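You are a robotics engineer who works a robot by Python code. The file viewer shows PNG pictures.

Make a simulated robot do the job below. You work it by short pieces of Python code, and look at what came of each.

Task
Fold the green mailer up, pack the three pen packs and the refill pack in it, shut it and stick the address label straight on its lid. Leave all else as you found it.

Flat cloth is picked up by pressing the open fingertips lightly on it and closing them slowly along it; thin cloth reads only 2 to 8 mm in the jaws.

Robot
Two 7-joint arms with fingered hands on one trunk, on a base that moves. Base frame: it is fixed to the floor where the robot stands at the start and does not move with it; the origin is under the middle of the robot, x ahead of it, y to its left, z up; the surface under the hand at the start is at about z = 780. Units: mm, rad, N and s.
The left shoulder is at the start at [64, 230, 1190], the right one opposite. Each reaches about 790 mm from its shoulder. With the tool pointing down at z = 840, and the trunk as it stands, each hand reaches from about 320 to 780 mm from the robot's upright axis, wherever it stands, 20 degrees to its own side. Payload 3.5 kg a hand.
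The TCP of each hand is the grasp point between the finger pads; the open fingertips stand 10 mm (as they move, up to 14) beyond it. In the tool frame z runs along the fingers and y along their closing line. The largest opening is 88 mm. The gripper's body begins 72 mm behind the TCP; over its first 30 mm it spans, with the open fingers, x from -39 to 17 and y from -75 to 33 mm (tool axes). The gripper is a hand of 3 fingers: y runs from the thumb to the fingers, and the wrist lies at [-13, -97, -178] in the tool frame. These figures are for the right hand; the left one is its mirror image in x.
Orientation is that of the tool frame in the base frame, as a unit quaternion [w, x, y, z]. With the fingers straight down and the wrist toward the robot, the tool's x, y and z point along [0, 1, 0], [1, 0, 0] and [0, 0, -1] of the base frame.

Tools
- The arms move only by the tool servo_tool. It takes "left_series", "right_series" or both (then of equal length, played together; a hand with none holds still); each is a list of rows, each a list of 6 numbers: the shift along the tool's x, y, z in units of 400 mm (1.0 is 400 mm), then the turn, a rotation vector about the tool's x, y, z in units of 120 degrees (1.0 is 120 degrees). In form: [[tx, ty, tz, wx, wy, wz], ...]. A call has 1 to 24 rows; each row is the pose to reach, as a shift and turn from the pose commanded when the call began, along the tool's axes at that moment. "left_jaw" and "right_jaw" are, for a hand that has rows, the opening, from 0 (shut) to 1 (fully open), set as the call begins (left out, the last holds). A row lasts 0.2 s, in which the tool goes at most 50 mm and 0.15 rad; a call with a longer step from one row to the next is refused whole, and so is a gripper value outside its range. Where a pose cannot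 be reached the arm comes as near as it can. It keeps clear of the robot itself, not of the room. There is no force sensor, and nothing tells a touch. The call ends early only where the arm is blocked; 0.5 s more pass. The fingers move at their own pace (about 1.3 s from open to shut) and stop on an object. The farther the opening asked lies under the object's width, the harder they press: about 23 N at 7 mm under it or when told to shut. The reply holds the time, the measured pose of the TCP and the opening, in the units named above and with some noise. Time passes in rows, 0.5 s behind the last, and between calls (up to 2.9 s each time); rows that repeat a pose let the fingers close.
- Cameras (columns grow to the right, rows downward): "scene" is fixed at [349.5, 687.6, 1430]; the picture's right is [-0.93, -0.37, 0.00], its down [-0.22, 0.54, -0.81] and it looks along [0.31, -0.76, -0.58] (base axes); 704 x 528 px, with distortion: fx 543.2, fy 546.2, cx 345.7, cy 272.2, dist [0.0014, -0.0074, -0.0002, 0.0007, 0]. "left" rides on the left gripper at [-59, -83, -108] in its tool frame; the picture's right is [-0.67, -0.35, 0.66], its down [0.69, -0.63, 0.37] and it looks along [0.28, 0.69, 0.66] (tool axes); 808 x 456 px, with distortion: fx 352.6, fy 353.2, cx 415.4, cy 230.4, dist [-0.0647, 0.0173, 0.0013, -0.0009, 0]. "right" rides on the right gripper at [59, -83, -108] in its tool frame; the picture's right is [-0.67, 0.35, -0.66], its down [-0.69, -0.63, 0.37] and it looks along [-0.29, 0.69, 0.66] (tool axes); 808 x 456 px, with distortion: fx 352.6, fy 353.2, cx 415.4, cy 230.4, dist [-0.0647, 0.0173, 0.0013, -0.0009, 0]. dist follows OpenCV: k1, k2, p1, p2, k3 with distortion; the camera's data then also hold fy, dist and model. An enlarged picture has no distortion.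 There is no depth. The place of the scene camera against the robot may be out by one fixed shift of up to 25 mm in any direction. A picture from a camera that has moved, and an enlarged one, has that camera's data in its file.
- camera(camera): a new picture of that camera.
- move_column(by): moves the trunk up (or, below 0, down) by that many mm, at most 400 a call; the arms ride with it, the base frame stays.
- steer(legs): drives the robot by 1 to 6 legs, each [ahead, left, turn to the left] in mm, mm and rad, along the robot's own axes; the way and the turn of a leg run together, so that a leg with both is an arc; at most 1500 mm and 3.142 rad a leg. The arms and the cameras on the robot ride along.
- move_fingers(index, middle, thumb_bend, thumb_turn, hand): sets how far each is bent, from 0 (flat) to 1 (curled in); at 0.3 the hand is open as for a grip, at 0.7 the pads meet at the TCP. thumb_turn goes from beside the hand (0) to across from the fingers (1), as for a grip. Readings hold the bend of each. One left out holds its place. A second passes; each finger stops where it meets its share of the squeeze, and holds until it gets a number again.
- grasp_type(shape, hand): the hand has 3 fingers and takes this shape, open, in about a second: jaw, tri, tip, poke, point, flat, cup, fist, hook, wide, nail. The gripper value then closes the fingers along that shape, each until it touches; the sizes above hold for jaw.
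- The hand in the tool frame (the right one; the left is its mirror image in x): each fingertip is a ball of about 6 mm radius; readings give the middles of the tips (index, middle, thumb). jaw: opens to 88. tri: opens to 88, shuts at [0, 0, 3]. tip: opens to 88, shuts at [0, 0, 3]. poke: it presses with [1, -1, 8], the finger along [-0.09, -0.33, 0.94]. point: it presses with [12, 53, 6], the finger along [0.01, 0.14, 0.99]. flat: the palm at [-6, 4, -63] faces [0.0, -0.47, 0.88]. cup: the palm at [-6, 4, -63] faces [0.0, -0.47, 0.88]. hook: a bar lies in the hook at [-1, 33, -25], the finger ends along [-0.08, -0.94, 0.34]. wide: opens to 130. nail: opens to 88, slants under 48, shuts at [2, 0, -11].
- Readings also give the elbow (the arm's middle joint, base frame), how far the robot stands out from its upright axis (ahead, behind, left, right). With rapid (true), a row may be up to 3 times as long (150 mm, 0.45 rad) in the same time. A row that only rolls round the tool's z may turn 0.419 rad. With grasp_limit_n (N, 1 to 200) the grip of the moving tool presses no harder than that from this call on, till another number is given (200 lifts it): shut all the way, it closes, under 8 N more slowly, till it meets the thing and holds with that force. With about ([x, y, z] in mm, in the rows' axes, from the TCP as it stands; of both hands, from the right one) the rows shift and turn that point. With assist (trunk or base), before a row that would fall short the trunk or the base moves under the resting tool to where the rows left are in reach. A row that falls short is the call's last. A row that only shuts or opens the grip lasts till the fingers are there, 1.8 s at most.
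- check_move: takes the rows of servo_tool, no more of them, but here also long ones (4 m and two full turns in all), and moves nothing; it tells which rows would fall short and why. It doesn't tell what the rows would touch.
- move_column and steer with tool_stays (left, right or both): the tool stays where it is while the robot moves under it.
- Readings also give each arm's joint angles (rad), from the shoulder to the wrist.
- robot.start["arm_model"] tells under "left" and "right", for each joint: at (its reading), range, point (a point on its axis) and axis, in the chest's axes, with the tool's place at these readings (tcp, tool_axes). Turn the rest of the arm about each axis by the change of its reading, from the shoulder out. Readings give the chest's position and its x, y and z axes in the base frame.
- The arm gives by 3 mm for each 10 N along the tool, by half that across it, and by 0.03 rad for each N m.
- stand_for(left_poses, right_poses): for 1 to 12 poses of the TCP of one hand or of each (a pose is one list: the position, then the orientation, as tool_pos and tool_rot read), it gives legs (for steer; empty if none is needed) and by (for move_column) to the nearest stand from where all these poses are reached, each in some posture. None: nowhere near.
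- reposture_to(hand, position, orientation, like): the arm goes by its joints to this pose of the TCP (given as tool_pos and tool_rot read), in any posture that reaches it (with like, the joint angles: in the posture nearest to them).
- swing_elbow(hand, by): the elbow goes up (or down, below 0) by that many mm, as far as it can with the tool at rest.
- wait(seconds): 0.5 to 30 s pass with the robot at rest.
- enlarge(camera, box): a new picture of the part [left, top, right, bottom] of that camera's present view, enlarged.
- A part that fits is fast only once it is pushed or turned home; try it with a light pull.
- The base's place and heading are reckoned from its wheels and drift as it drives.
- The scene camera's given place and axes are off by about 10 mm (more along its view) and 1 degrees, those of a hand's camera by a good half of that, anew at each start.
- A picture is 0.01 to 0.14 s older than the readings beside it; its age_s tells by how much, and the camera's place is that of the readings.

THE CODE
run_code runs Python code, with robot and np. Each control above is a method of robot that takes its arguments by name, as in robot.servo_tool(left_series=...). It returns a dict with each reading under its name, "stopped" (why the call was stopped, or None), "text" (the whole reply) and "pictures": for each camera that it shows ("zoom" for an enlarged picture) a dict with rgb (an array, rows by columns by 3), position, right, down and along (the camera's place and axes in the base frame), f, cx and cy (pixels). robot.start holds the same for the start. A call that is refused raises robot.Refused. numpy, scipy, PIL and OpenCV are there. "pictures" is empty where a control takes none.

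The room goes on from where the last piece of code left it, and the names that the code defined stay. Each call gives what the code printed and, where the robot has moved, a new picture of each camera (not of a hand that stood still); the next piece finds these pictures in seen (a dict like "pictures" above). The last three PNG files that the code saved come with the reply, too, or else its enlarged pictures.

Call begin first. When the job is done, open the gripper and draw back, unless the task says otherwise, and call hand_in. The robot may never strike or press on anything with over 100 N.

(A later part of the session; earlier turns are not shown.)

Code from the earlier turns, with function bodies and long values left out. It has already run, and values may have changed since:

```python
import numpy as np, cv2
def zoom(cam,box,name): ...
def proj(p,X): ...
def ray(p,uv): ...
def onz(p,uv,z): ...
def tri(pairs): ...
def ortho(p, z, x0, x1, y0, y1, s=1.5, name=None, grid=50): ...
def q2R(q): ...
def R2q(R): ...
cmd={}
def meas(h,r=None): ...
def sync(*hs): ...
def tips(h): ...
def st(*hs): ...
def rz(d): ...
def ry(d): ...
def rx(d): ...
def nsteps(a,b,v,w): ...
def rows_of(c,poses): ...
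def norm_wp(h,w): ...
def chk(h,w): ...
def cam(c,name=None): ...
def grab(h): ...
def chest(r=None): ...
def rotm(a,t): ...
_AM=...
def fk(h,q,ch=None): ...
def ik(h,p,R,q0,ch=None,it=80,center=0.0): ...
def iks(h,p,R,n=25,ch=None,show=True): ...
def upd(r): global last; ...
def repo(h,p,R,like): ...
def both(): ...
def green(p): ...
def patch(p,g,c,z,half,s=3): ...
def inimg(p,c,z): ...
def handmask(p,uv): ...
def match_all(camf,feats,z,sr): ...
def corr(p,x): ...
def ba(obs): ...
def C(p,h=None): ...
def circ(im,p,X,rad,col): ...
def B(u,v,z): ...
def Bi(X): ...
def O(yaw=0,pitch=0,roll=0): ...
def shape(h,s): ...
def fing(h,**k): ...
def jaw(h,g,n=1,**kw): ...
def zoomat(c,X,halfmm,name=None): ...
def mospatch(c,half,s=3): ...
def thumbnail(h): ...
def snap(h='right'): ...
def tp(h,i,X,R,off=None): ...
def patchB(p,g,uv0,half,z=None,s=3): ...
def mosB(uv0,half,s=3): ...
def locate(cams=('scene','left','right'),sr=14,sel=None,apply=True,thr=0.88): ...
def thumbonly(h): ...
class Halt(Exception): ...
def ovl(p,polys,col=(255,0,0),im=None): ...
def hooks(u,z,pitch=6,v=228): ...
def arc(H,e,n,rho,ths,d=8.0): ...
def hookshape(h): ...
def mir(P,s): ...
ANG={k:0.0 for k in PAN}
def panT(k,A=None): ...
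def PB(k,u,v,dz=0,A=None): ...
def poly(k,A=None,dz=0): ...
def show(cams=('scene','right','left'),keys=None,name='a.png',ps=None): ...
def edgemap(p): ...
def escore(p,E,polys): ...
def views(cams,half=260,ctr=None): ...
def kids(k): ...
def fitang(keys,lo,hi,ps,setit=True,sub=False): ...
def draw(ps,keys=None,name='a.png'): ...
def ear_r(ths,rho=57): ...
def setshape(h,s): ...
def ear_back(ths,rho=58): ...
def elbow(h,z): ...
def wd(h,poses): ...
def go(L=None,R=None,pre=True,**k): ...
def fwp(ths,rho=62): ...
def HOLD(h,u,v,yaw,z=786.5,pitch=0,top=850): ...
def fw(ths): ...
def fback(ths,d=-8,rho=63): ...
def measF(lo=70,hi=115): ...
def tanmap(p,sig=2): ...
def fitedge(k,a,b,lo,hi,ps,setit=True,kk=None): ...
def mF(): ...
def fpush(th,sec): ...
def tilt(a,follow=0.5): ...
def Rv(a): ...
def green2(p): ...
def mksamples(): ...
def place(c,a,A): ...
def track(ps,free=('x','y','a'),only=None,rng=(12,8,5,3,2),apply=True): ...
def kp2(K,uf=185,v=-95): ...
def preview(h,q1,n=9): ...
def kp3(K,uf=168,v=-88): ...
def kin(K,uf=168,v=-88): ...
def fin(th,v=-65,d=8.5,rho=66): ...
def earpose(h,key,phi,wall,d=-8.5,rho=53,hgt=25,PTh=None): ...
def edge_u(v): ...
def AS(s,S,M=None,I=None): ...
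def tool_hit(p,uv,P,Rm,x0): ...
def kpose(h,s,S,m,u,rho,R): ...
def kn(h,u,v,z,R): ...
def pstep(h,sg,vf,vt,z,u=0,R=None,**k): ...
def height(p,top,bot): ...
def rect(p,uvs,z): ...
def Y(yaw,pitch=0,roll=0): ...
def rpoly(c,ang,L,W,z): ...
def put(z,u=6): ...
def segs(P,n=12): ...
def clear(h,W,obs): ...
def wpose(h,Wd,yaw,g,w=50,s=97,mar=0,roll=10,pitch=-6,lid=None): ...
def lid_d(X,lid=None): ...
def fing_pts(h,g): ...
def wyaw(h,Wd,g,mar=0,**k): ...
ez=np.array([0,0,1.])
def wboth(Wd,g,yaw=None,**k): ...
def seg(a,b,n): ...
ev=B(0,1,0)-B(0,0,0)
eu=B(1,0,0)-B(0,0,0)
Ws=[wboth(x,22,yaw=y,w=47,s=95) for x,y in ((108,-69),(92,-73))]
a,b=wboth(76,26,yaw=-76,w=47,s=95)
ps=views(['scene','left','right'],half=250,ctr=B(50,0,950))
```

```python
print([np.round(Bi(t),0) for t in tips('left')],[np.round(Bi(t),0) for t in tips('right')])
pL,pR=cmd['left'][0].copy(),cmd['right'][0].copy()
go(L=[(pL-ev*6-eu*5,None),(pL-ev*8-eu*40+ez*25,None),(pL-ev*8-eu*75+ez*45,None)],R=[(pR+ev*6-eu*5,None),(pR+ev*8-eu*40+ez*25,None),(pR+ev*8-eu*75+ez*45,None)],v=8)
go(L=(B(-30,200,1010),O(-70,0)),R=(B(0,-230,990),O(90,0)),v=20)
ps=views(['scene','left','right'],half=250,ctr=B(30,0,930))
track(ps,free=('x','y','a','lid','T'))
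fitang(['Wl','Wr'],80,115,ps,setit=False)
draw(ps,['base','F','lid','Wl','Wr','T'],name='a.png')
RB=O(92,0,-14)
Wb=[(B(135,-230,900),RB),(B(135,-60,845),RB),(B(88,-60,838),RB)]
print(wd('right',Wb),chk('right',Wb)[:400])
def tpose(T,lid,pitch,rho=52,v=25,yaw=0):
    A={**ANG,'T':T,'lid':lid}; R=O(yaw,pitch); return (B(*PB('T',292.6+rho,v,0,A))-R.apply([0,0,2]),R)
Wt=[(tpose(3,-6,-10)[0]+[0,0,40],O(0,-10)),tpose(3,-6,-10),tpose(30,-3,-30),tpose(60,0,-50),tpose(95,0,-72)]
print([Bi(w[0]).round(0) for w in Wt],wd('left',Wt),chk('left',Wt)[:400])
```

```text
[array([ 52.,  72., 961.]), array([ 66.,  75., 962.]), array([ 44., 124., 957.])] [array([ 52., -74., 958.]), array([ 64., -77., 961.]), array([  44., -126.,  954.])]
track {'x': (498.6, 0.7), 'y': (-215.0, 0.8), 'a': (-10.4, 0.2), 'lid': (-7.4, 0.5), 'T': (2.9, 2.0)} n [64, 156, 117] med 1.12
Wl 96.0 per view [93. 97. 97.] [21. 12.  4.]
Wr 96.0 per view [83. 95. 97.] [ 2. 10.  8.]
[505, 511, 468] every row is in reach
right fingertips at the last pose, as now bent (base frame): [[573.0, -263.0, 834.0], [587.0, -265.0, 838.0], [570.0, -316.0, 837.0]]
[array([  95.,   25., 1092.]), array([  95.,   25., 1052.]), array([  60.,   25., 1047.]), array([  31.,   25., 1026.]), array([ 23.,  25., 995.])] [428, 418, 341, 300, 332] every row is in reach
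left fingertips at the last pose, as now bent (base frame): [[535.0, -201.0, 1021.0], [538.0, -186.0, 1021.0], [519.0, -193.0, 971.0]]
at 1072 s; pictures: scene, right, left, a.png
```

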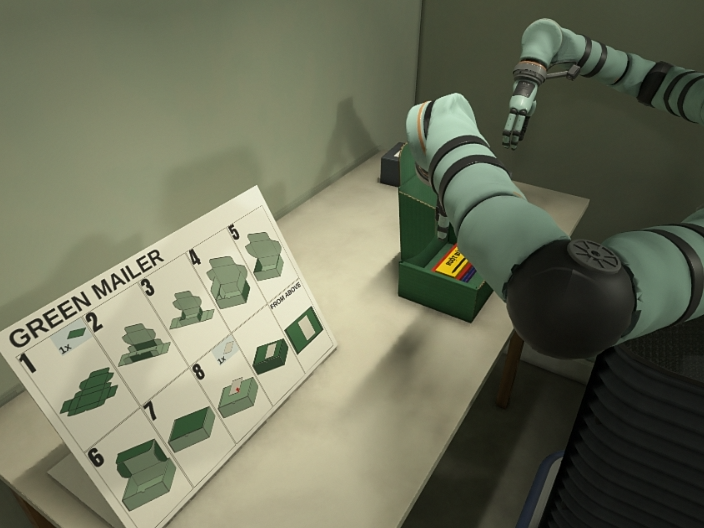

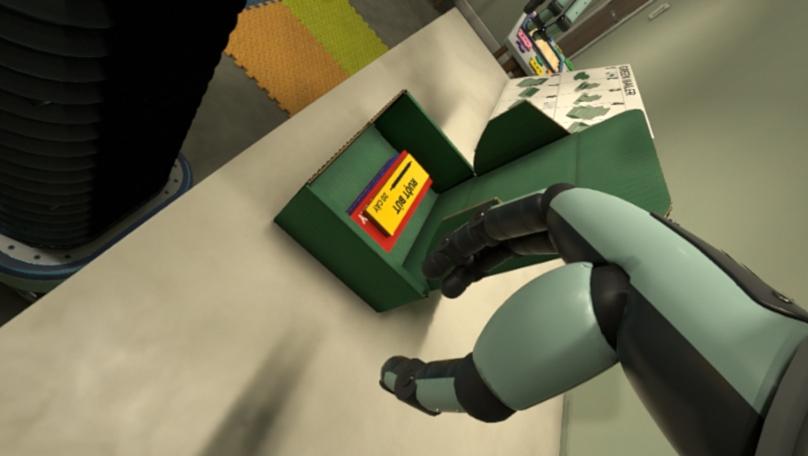

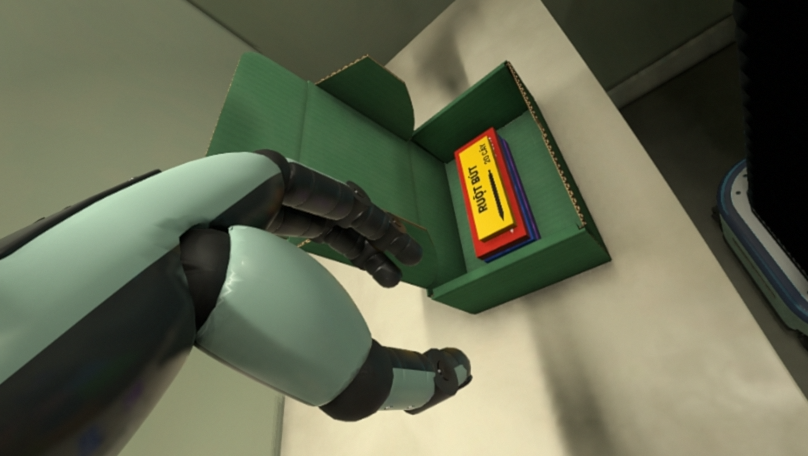

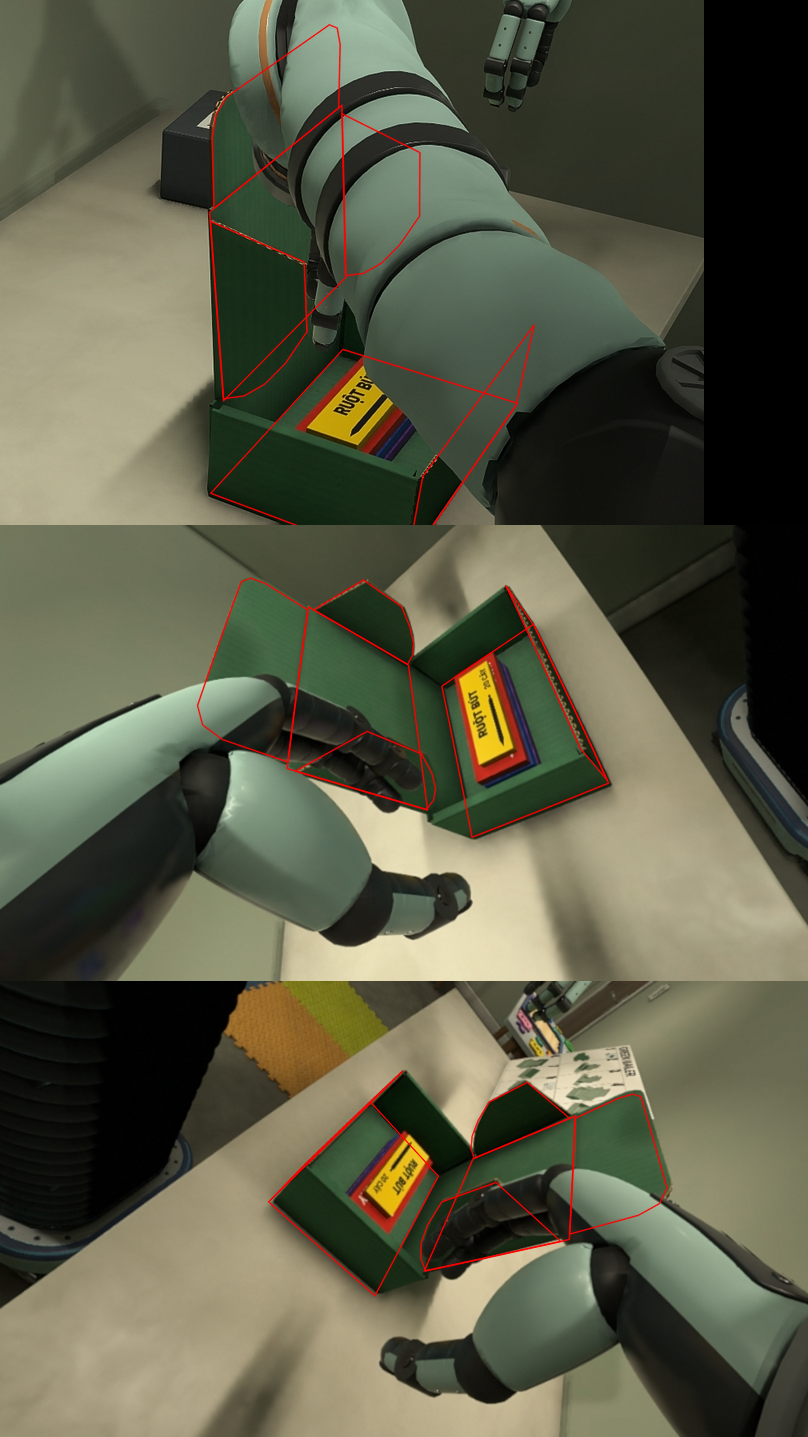

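```python
ANG.update(Wl=96,Wr=96)
RB=O(93,-8,16)
Wb=[(B(90,-260,930),O(92,-5,8)),(B(135,-220,870),RB),(B(115,-52,840),RB),(B(98,-52,834),RB)]
print(wd('right',Wb)); LIDP=np.vstack([segs(np.array(poly(k))) for k in ('lid','Wr','T')])
clear('right',Wb,[LIDP])
go(R=Wb[:2],v=20,rj=84/88); go(R=Wb[2:],v=12)
print([np.round(Bi(t),0) for t in tips('right')])
a=tpose(3,-7,-8,v=0)
go(L=[(B(20,140,1100),O(-35,-5)),(a[0]+[0,0,42],a[1])],v=25,lj=0.5)
st()
ps=views(['scene','left','right'],half=250,ctr=B(50,0,960))
draw(ps,['base','K','lid','Wl','Wr','T'],name='a.png')
```

```text
[536, 606, 588, 573]
[ 540. -487.  930.] e 0.0 elb [ 274. -604. 1071.] wr [ 561. -603. 1095.] {'fore': [277], 'hand': [181], 'cam': [256], 'tcp': [155]}
[ 592. -456.  870.] e 23.6 elb [ 353. -499. 1082.] wr [ 625. -576. 1033.] {'fore': [223], 'hand': [160], 'cam': [216], 'tcp': [128]}
[ 602. -287.  840.] e 0.0 elb [ 369. -432. 1060.] wr [ 647. -413.  992.] {'fore': [83], 'hand': [59], 'cam': [47], 'tcp': [42]}
[ 586. -284.  834.] e 0.0 elb [ 359. -470. 1059.] wr [ 631. -410.  986.] {'fore': [85], 'hand': [45], 'cam': [48], 'tcp': [31]}
right hand would fall short: row 2 (row 2: the arm is stretched; short by 16.0 mm and 0.035 rad; the last pose is in reach with the trunk moved by -100.0 mm; with assist the robot looks for a place from which the rows are in reach) [536, 606]
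Traceback (most recent call last):
  File "code154", line 6, in <module>
    go(R=Wb[:2],v=20,rj=84/88); go(R=Wb[2:],v=12)
    ~~^^^^^^^^^^^^^^^^^^^^^^^^
  File "code45", line 15, in go
    print(t.split('\n')[0][:400],wd(h,w)); raise Halt('not reachable, nothing moved')
                                           ^^^^^^^^^^^^^^^^^^^^^^^^^^^^^^^^^^^^^^^^^^
Halt: not reachable, nothing moved
at 1072 s; pictures: scene
```

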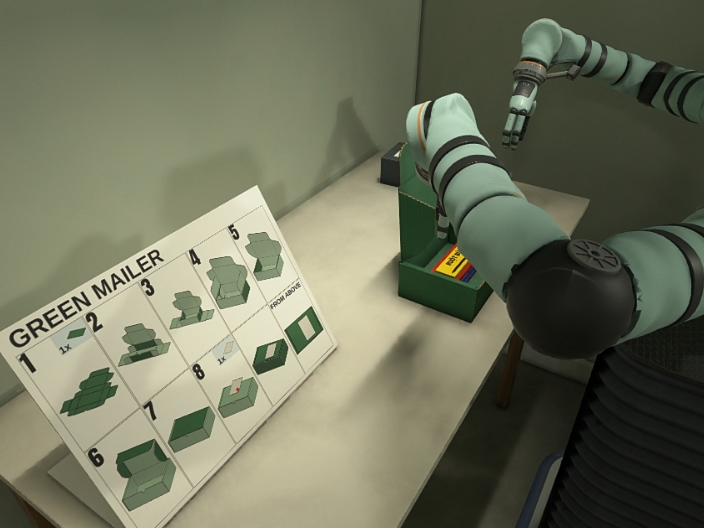

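```python
RB=O(93,-8,15)
Wb=[(B(80,-250,920),O(92,-5,8)),(B(108,-195,855),O(93,-8,13)),(B(106,-52,838),RB),(B(98,-52,834),RB)]
print(wd('right',Wb)); clear('right',Wb,[LIDP])
go(R=Wb[:2],v=20,rj=84/88); go(R=Wb[2:],v=12)
print([np.round(Bi(t),0) for t in tips('right')])
a=tpose(3,-7,-8,v=0)
go(L=[(B(20,140,1100),O(-35,-5)),(a[0]+[0,0,42],a[1])],v=25,lj=0.5)
st()
ps=views(['scene','left','right'],half=250,ctr=B(50,0,960))
draw(ps,['base','K','lid','Wl','Wr','T'],name='a.png')
```

```text
[524, 569, 577, 570]
[ 532. -475.  920.] e 0.0 elb [ 267. -608. 1061.] wr [ 553. -591. 1085.] {'fore': [265], 'hand': [171], 'cam': [247], 'tcp': [145]}
[ 570. -426.  855.] e 0.0 elb [ 320. -540. 1039.] wr [ 606. -552. 1010.] {'fore': [215], 'hand': [126], 'cam': [190], 'tcp': [95]}
[ 593. -285.  838.] e 0.0 elb [ 354. -456. 1026.] wr [ 636. -411.  991.] {'fore': [85], 'hand': [50], 'cam': [47], 'tcp': [35]}
[ 586. -284.  834.] e 0.0 elb [ 348. -466. 1018.] wr [ 628. -410.  987.] {'fore': [83], 'hand': [43], 'cam': [49], 'tcp': [31]}
[array([ 90.,  -7., 840.]), array([104.,  -3., 837.]), array([ 100., -100.,  827.])]
left pos [ 593.5 -232.5 1096.7] err [-1.6  0.2  3.5] rerr [-0.2  0.1  0.3] gap 43.2 bend [0.5, 0.5, 0.5, 1.0] 
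   q [2.053, 0.731, -1.365, 1.658, 1.702, -1.712, 1.939] elbow [436.0, 88.5, 1247.4]
right pos [ 585.6 -284.3  834.8] err [ 0.  -0.5  0.8] rerr [-0.  -0.2  0.2] gap 81.0 bend [0.33, 0.32, 0.35, 0.98] 
   q [1.29, 0.457, -0.812, 0.799, -1.812, 1.726, 1.477] elbow [347.4, -472.5, 1014.0]
at 1082 s; pictures: scene, right, left, a.png
```

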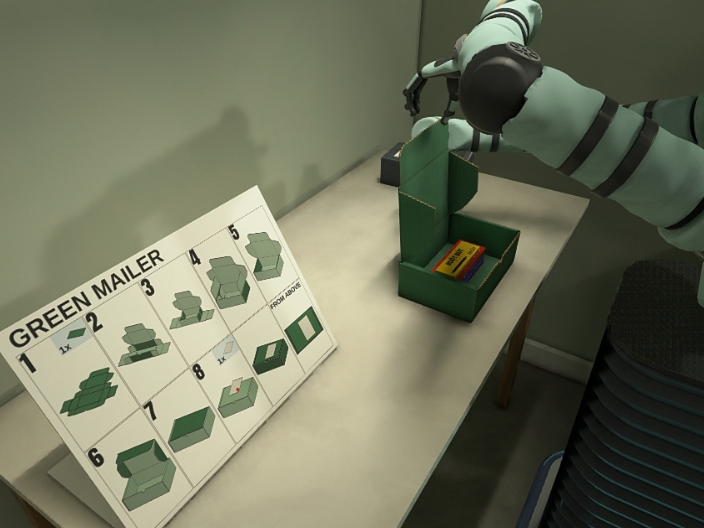

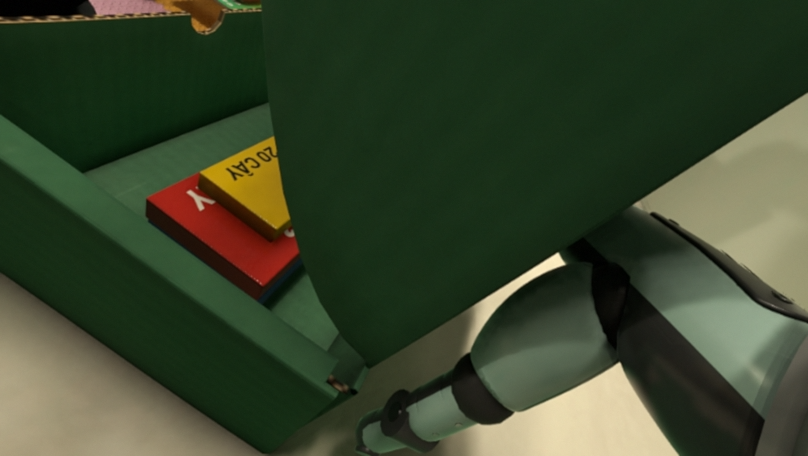

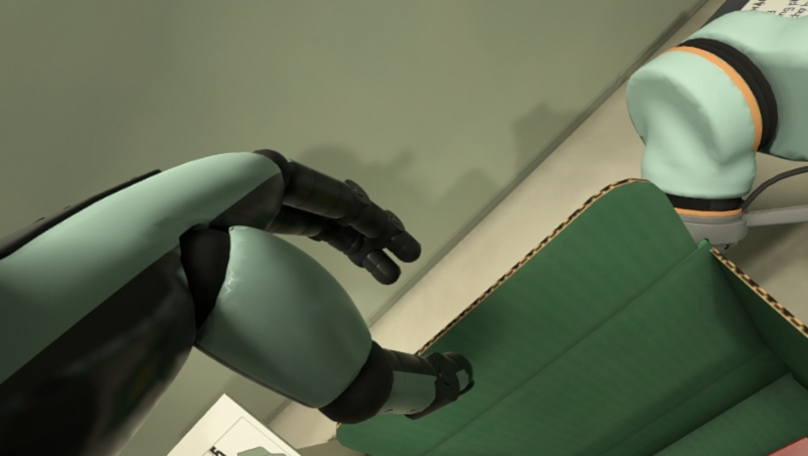

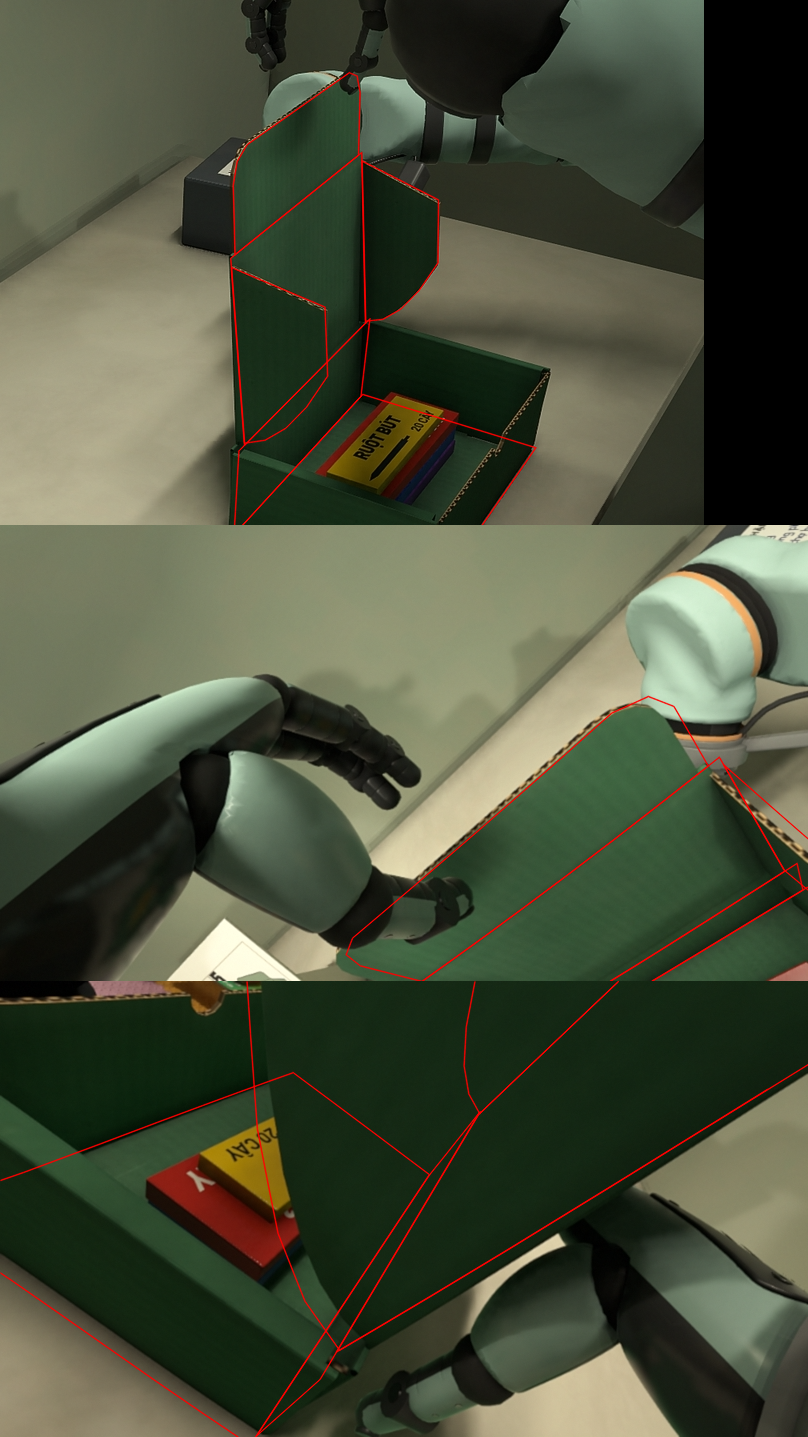

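```python
a=tpose(3,-7,-8,v=0); OT=-ez*2.5+eu*1.5
go(L=(a[0]+OT,a[1]),v=8)
go(L=(None,None),lj=0.0,hold=6,grasp_limit_n=20)
st()
def tgo(L,v=3,w=0.04):
    go(L=[(tpose(*x,v=0)[0]+OT,tpose(*x,v=0)[1]) for x in L],v=v,w=w)
tgo([(10,-3,-18),(18,1,-28)])
RB=O(87.5,-8,15)
go(R=(B(87.5,-52,834),RB),v=3)
print([np.round(Bi(t),0) for t in tips('right')],[np.round(Bi(t),0) for t in tips('left')])
ANG.update(T=18,lid=1)
ps=views(['scene','left','right'],half=250,ctr=B(50,0,960))
track(ps[:1],free=('x','y','a','lid','T'),apply=False)
draw(ps,['base','K','lid','Wl','Wr','T'],name='a.png')
```

```text
left pos [ 596.9 -230.7 1051.8] err [0.3 2.3 3.1] rerr [-0.2 -0.   0.1] gap 0.2 bend [0.71, 0.71, 0.67, 1.0] 
   q [1.976, 0.723, -1.398, 1.705, 1.595, -1.667, 1.983] elbow [444.8, 88.2, 1222.5]
right pos [ 585.7 -284.4  834.8] err [ 0.1 -0.6  0.8] rerr [-0.  -0.2  0.2] gap 81.0 bend [0.33, 0.32, 0.35, 0.98] 
   q [1.29, 0.457, -0.812, 0.798, -1.812, 1.726, 1.477] elbow [347.4, -472.5, 1014.0]
[array([ 84.,  -7., 840.]), array([ 98.,  -4., 837.]), array([  85., -101.,  827.])] [array([  59.,   -5., 1049.]), array([  60.,   11., 1049.]), array([  51.,    2., 1046.])]
track {'x': (500.9, 0.5), 'y': (-212.2, 1.3), 'a': (-10.5, 0.3), 'lid': (5.2, 0.6), 'T': (8.5, 1.8)} n [166] med 0.32
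at 1092 s; pictures: scene, right, left, a.png
```

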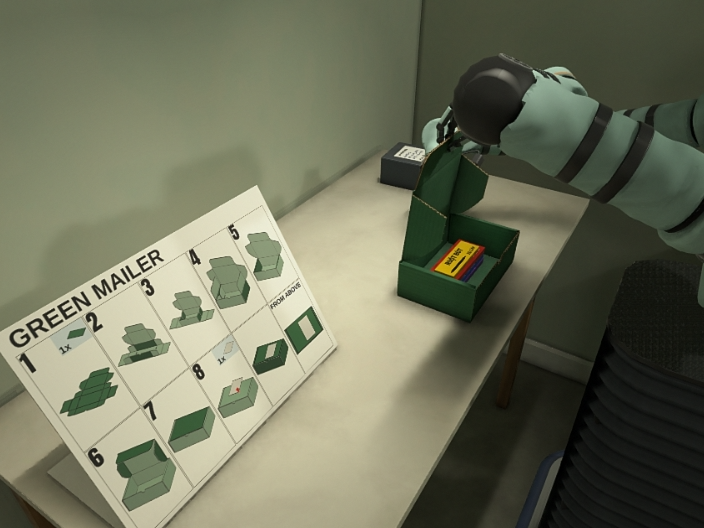

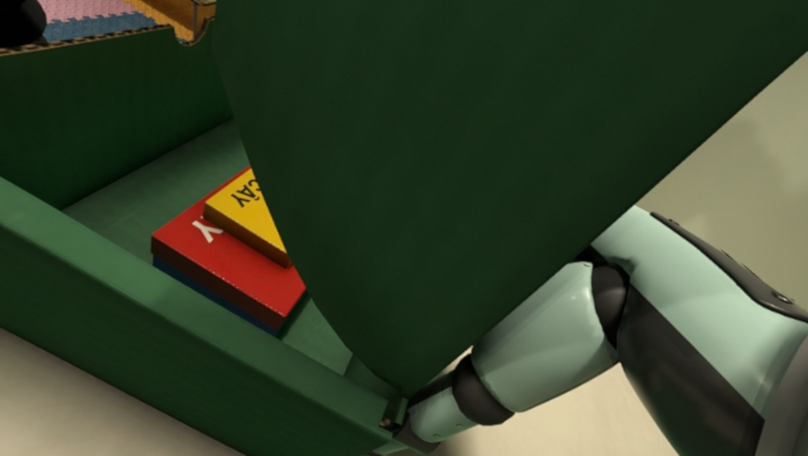

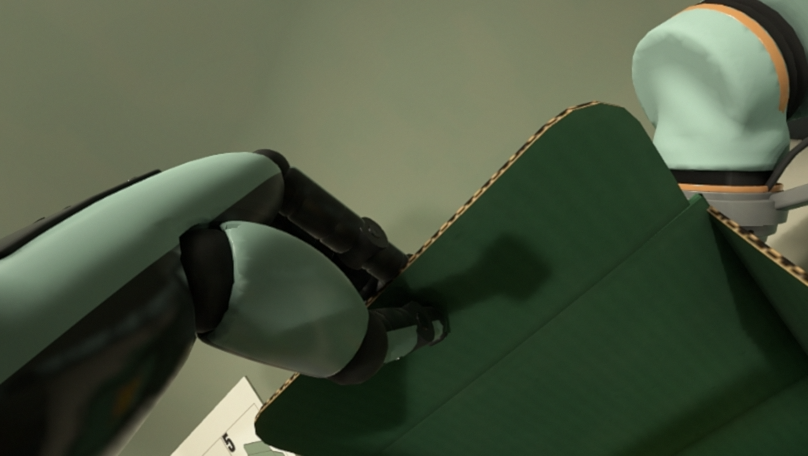

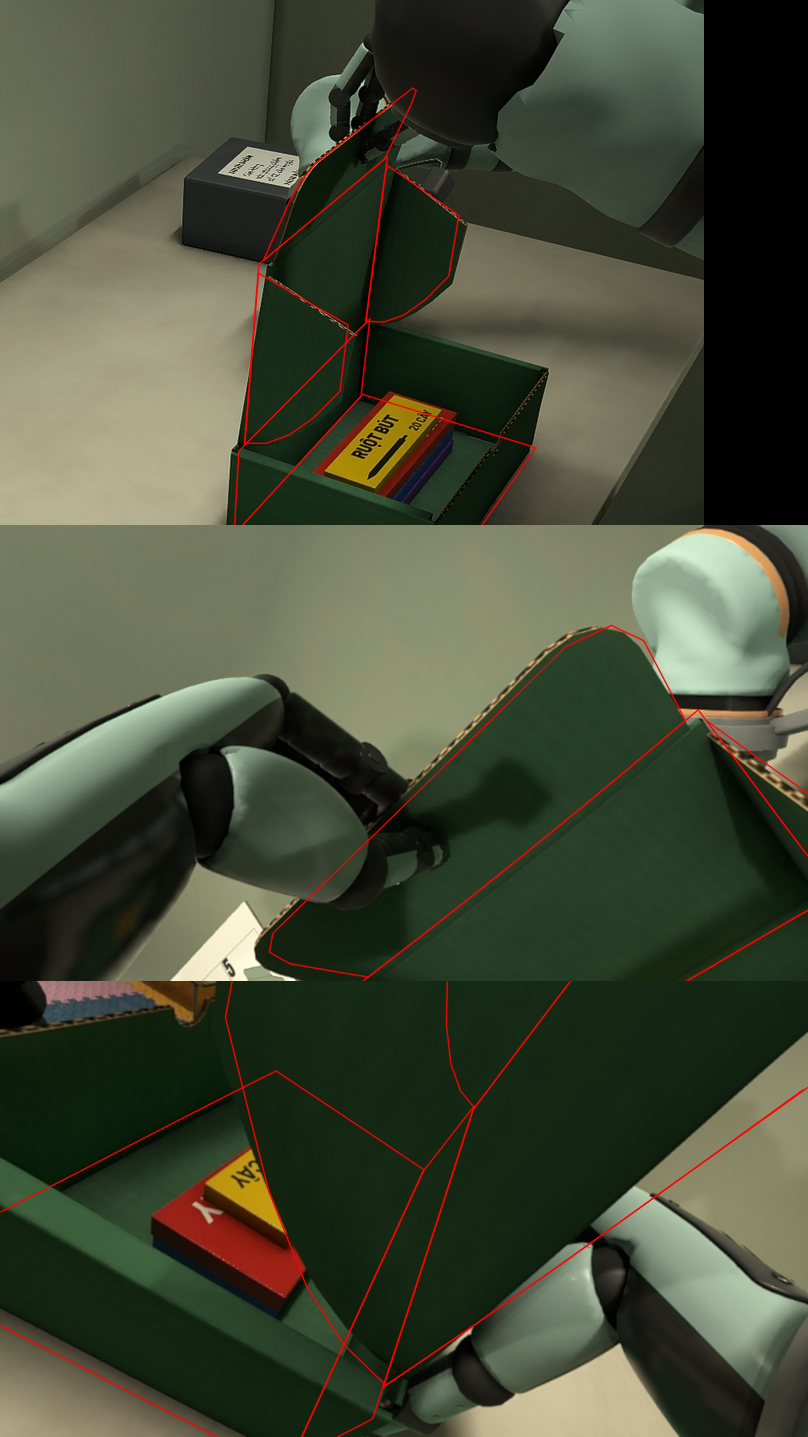

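```python
OT=-ez*4.0+eu*2.5
tgo([(28,1,-38),(38,1,-46),(50,2,-53),(62,3,-60)],v=2,w=0.03)
st(); print([np.round(Bi(t),0) for t in tips('right')],[np.round(Bi(t),0) for t in tips('left')])
ANG.update(T=60,lid=3)
ps=views(['scene','left','right'],half=250,ctr=B(50,0,960))
track(ps[:1],free=('x','y','a','lid','T'),apply=False)
draw(ps,['base','K','lid','Wl','Wr','T'],name='a.png')
```

```text
left pos [ 521.4 -217.8 1022.8] err [-0.   1.4  5. ] rerr [-0.3 -0.4  0. ] gap 0.2 bend [0.71, 0.71, 0.67, 1.0] 
   q [1.457, 0.548, -1.443, 2.211, 0.621, -2.576, 2.635] elbow [451.8, 86.0, 1056.7]
right pos [ 573.8 -281.8  834.7] err [-1.4  0.1  0.7] rerr [-0.3 -0.1 -0.1] gap 73.0 bend [0.39, 0.32, 0.38, 0.98] 
   q [1.196, 0.517, -0.756, 1.004, -1.84, 1.62, 1.695] elbow [325.6, -492.3, 997.6]
[array([ 82., -13., 836.]), array([ 97.,  -4., 836.]), array([ 82., -95., 828.])] [array([  26.,   -4., 1022.]), array([  27.,   11., 1024.]), array([  20.,    3., 1015.])]
track {'x': (499.2, 1.3), 'y': (-212.8, 2.4), 'a': (-11.1, 0.7), 'lid': (4.4, 1.4), 'T': (62.2, 3.4)} n [99] med 0.41
at 1099 s; pictures: scene, right, left, a.png
```

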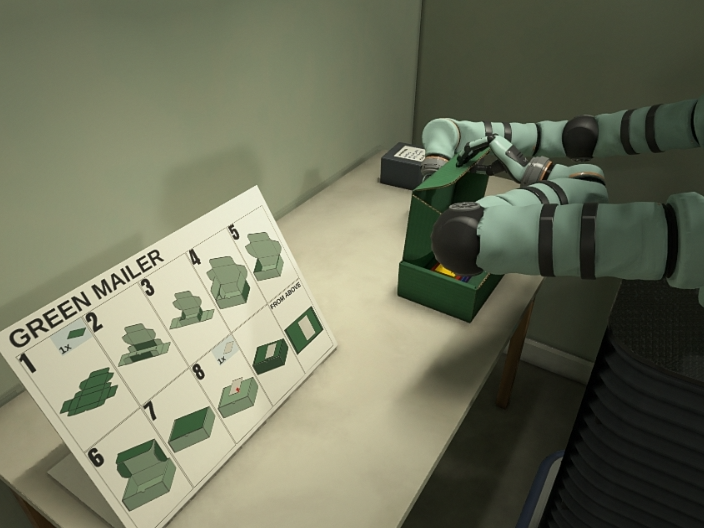

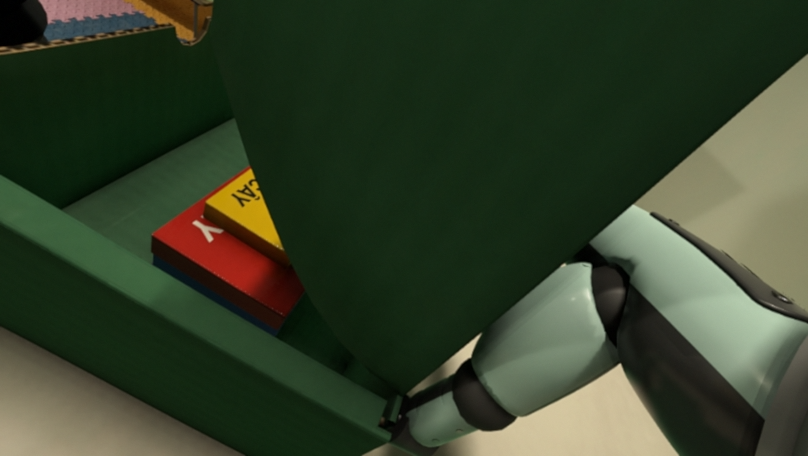

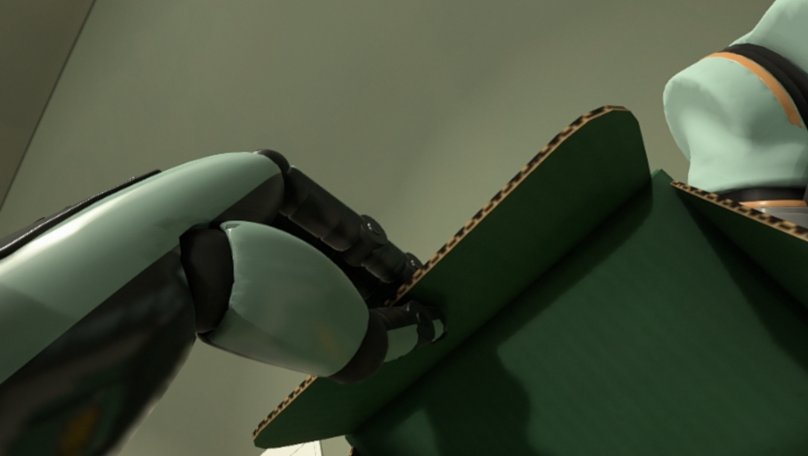

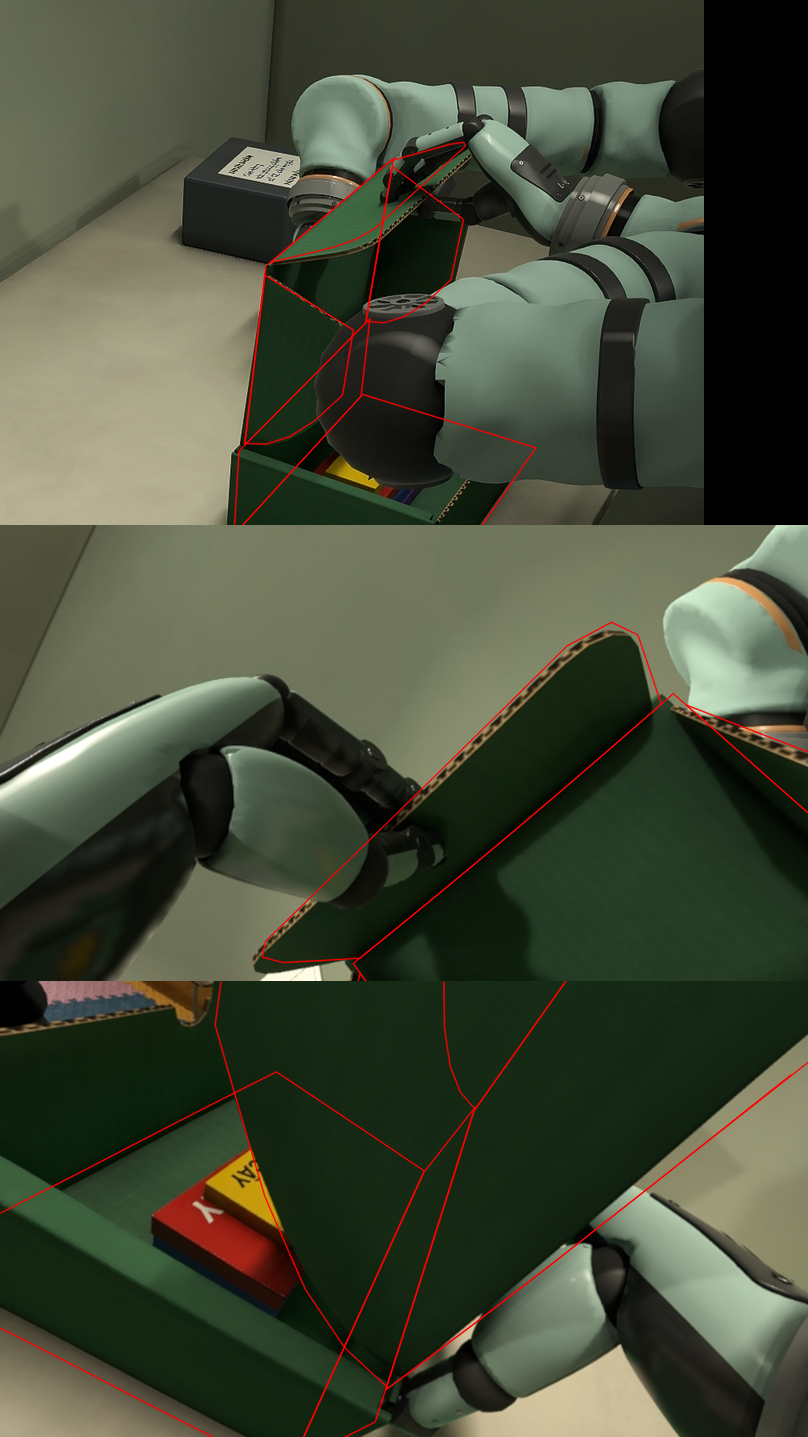

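```python
print(_AM['left']['lim'].T.round(2))
L=[(75,1,-65),(88,-1,-69),(100,-2,-72)]
Wt=[(tpose(*x,v=0)[0]+OT,tpose(*x,v=0)[1]) for x in L]
print(wd('left',Wt),chk('left',Wt)[:300])
clear('left',Wt,[LIDP,segs(np.array(poly('F')))])
```

```text
[[-1.15 -0.4  -2.57  0.03 -2.86 -2.86 -3.  ]
 [ 2.97  2.57  2.57  2.51  2.86  2.86  3.  ]]
[331, 344, 356] every row is in reach
left fingertips at the last pose, as now bent (base frame): [[531.0, -225.0, 991.0], [534.0, -210.0, 990.0], [528.0, -220.0, 981.0]]
[ 523. -219. 1008.] e 0.0 elb [ 451.   83. 1049.] wr [ 326. -170.  996.] {'fore': [234, 173], 'hand': [137, 160], 'cam': [140, 128], 'tcp': [71, 183]}
[ 526. -220.  998.] e 0.0 elb [ 449.   80. 1044.] wr [ 331. -171.  972.] {'fore': [227, 151], 'hand': [131, 140], 'cam': [132, 107], 'tcp': [67, 177]}
[ 529. -221.  988.] e 0.0 elb [ 447.   78. 1038.] wr [ 336. -172.  951.] {'fore': [220, 133], 'hand': [127, 121], 'cam': [126, 90], 'tcp': [65, 170]}
at 1101 s; pictures: scene
```

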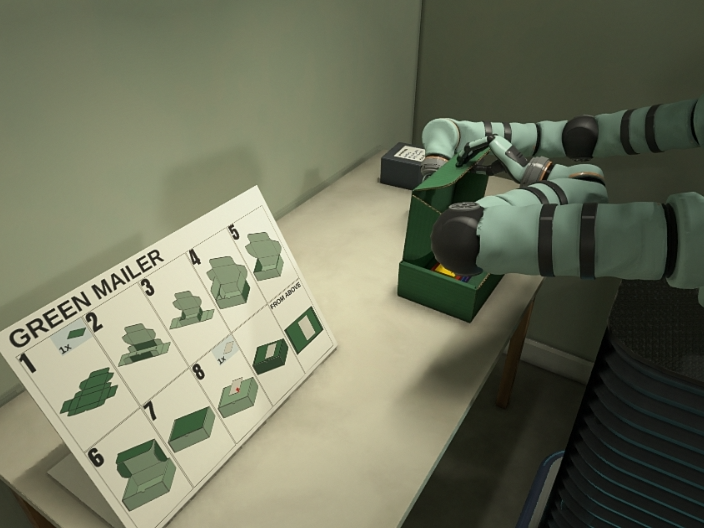

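```python
tgo([(75,3,-66),(88,3,-71),(100,3,-76)],v=2,w=0.03)
st(); print([np.round(Bi(t),0) for t in tips('right')],[np.round(Bi(t),0) for t in tips('left')])
upd(robot.wait(seconds=4))
ANG.update(T=100,lid=3)
ps=views(['scene','left'],half=250,ctr=B(50,0,960))
track(ps[:1],free=('x','y','a','lid','T'),apply=False)
draw(ps,['base','K','lid','Wl','Wr','T'],name='a.png')
```

```text
left pos [ 514.8 -218.9  990.9] err [-2.6 -0.5  7.2] rerr [-0.5 -1.7  0.1] gap 0.2 bend [0.69, 0.68, 0.67, 1.0] 
   q [1.243, 0.489, -1.539, 2.039, -0.063, -2.395, 2.48] elbow [424.8, 93.6, 990.3]
right pos [ 573.4 -282.9  834.8] err [-1.8 -1.   0.8] rerr [-0.2 -0.2  0. ] gap 73.0 bend [0.39, 0.32, 0.38, 0.98] 
   q [1.197, 0.513, -0.757, 0.997, -1.84, 1.621, 1.688] elbow [324.7, -495.2, 999.4]
[array([ 82., -14., 837.]), array([ 97.,  -5., 836.]), array([ 82., -96., 828.])] [array([ 22.,  -6., 994.]), array([ 22.,   9., 996.]), array([ 17.,  -2., 983.])]
track {'x': (504.0, 0.9), 'y': (-236.9, 1.4), 'a': (-12.5, 0.5), 'lid': (5.0, 0.9), 'T': (114.3, 2.7)} n [119] med 0.9
at 1112 s; pictures: scene, left, a.png
```

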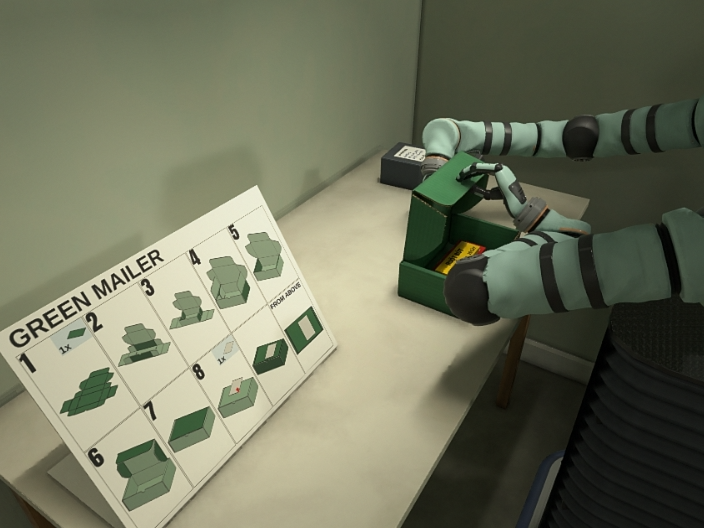

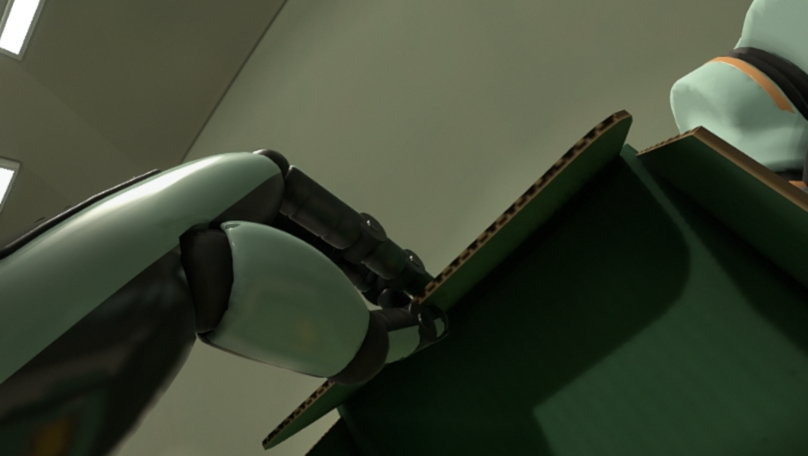

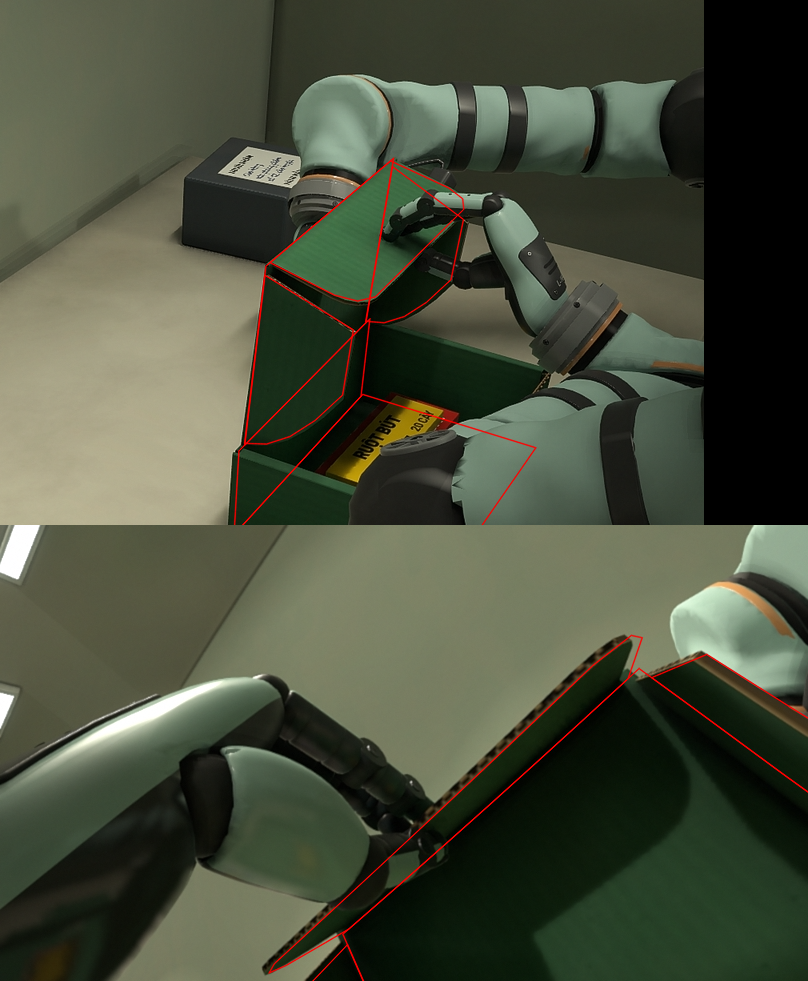

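```python
tgo([(88,3,-71),(76,3,-66)],v=4,w=0.05)
go(L=(None,None),lj=0.35,hold=4,grasp_limit_n=200)
p,R=cmd['left']; zt=R.apply([0,0,1.])
W=[(p-zt*32+ez*2,R),(p-zt*36+ez*30+ev*40,O(-15,-50)),(B(-10,90,1060),O(-50,-20)),(B(0,110,1060),O(-80,0))]
print(wd('left',W),chk('left',W)[:300]); ANG.update(T=74,lid=2)
clear('left',W,[np.vstack([segs(np.array(poly(k))) for k in ('Wl','T')])])
go(L=W[:1],v=6); go(L=W[1:],v=15,w=0.1)
st()
ps=views(['scene','left','right'],half=250,ctr=B(30,0,940))
track(ps[:2],free=('x','y','a','lid','T'))
draw(ps,['base','K','lid','Wl','Wr','T'],name='a.png')
```

```text
[306, 230, 302, 404] left hand would fall short: row 3, 4 (row 3: the arm would meet the robot's body; short by 47.0 mm and 0.733 rad; another posture of the arm reaches the last pose; with assist the robot looks for a place from which the rows are in reach)
left fingertips at the last pose, as now bent (base frame): [[
[ 489. -213. 1021.] e 0.0 elb [424.  90. 978.] wr [ 292. -164. 1004.] {'fore': [187], 'hand': [98], 'cam': [150], 'tcp': [17]}
[ 492. -173. 1050.] e 15.8 elb [ 437.  184. 1059.] wr [ 325.  -79. 1089.] {'fore': [213], 'hand': [114], 'cam': [170], 'tcp': [39]}
[ 505. -125. 1060.] e 0.0 elb [ 364.  290. 1210.] wr [ 441.   14. 1194.] {'fore': [242], 'hand': [129], 'cam': [188], 'tcp': [48]}
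[ 518. -107. 1060.] e 0.0 elb [ 399.  244. 1218.] wr [ 532.  -10. 1238.] {'fore': [251], 'hand': [131], 'cam': [196], 'tcp': [50]}
left hand would fall short: row 1, 2, 3 (row 1: joint 4 at its end (1 is at the shoulder); short by 7.0 mm and 0.052 rad; another posture of the arm reaches the last pose; with assist the robot looks for a place from which the rows are in reach) [230, 302, 405]
Traceback (most recent call last):
  File "code160", line 7, in <module>
    go(L=W[:1],v=6); go(L=W[1:],v=15,w=0.1)
                     ~~^^^^^^^^^^^^^^^^^^^^
  File "code45", line 15, in go
    print(t.split('\n')[0][:400],wd(h,w)); raise Halt('not reachable, nothing moved')
                                           ^^^^^^^^^^^^^^^^^^^^^^^^^^^^^^^^^^^^^^^^^^
Halt: not reachable, nothing moved
at 1120 s; pictures: scene, right, left
```

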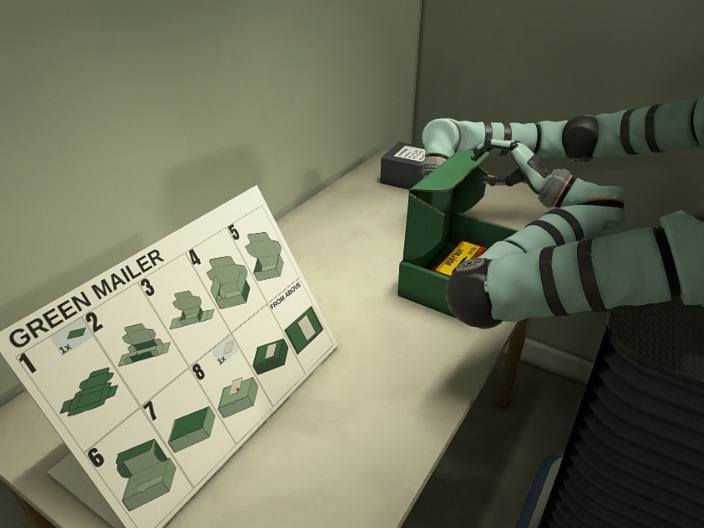

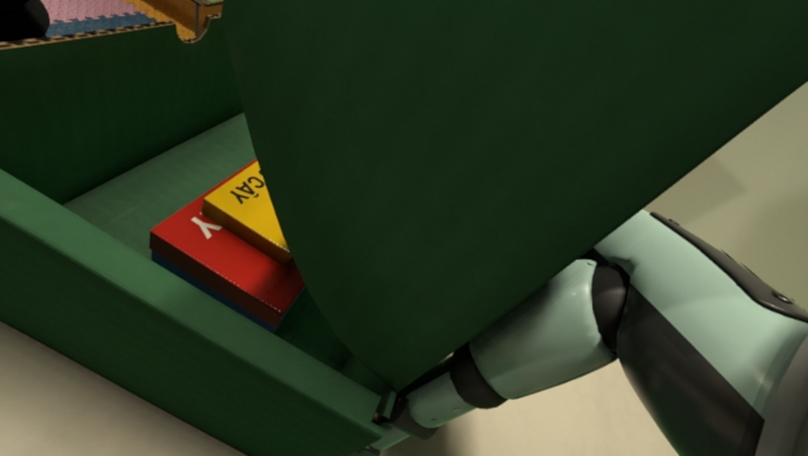

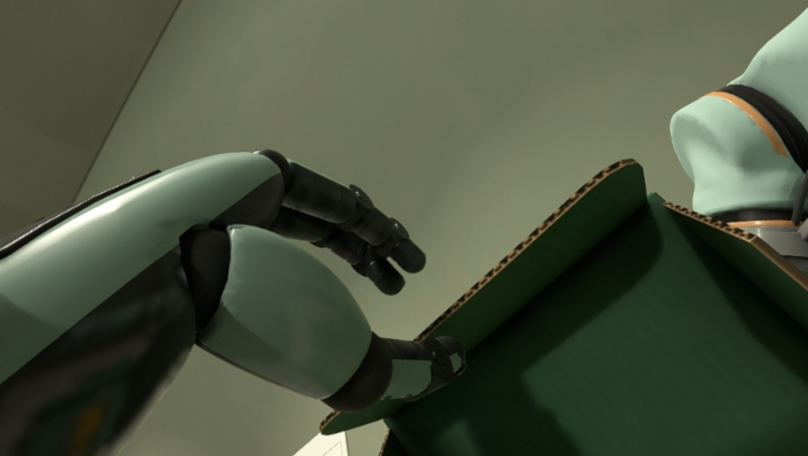

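```python
p,R=cmd['left']
W=[(p+ez*42,O(0,-62)),(B(25,-5,1075),O(0,-45)),(B(55,0,1085),O(0,-22)),(B(50,25,1080),O(-35,-5)),(B(30,30,1070),O(-80,0))]
print(wd('left',W),chk('left',W)[:300])
clear('left',W,[np.vstack([segs(np.array(poly(k))) for k in ('Wl','T')])])
go(L=W,v=12,w=0.08)
st()
ps=views(['scene','left','right'],half=250,ctr=B(30,0,940))
track(ps[:2],free=('x','y','a','lid','T'))
draw(ps,['base','K','lid','Wl','Wr','T'],name='a.png')
```

```text
[289, 316, 375, 402, 448] every row is in reach
left fingertips at the last pose, as now bent (base frame): [[528.0, -211.0, 1069.0], [543.0, -211.0, 1069.0], [533.0, -168.0, 1070.0]]
[ 489. -213. 1063.] e 0.0 elb [428.  78. 987.] wr [ 292. -164. 1061.] {'fore': [184], 'hand': [116], 'cam': [151], 'tcp': [49]}
[ 522. -224. 1075.] e 0.0 elb [429.  54. 991.] wr [ 334. -177. 1132.] {'fore': [163], 'hand': [113], 'cam': [138], 'tcp': [62]}
[ 553. -225. 1085.] e 0.0 elb [416.  -3. 991.] wr [ 401. -184. 1213.] {'fore': [139], 'hand': [136], 'cam': [153], 'tcp': [85]}
[ 552. -199. 1080.] e 0.0 elb [ 438.   50. 1015.] wr [ 483. -111. 1249.] {'fore': [162], 'hand': [144], 'cam': [176], 'tcp': [78]}
[ 534. -191. 1070.] e 0.0 elb [ 442.   51. 1023.] wr [ 547.  -94. 1248.] {'fore': [160], 'hand': [135], 'cam': [170], 'tcp': [59]}
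left pos [ 533.8 -191.  1072.5] err [ 0.3 -0.1  2.5] rerr [-0.3 -0.3 -0. ] gap 31.7 bend [0.56, 0.56, 0.56, 1.0] 
   q [1.332, 0.377, -0.213, 1.641, 2.19, -2.423, 0.654] elbow [445.4, 62.4, 1032.1]
right pos [ 573.4 -282.8  834.1] err [-1.8 -0.9  0.1] rerr [-0.2 -0.  -0.1] gap 83.7 bend [0.32, 0.32, 0.22, 0.97] 
   q [1.194, 0.518, -0.756, 1.012, -1.841, 1.62, 1.698] elbow [325.3, -496.5, 999.4]
track {'x': (498.3, 1.2), 'y': (-212.4, 1.8), 'a': (-11.4, 0.5), 'lid': (2.3, 0.8), 'T': (74.0, 2.1)} n [68, 76] med 0.53
at 1127 s; pictures: scene, left, a.png
```

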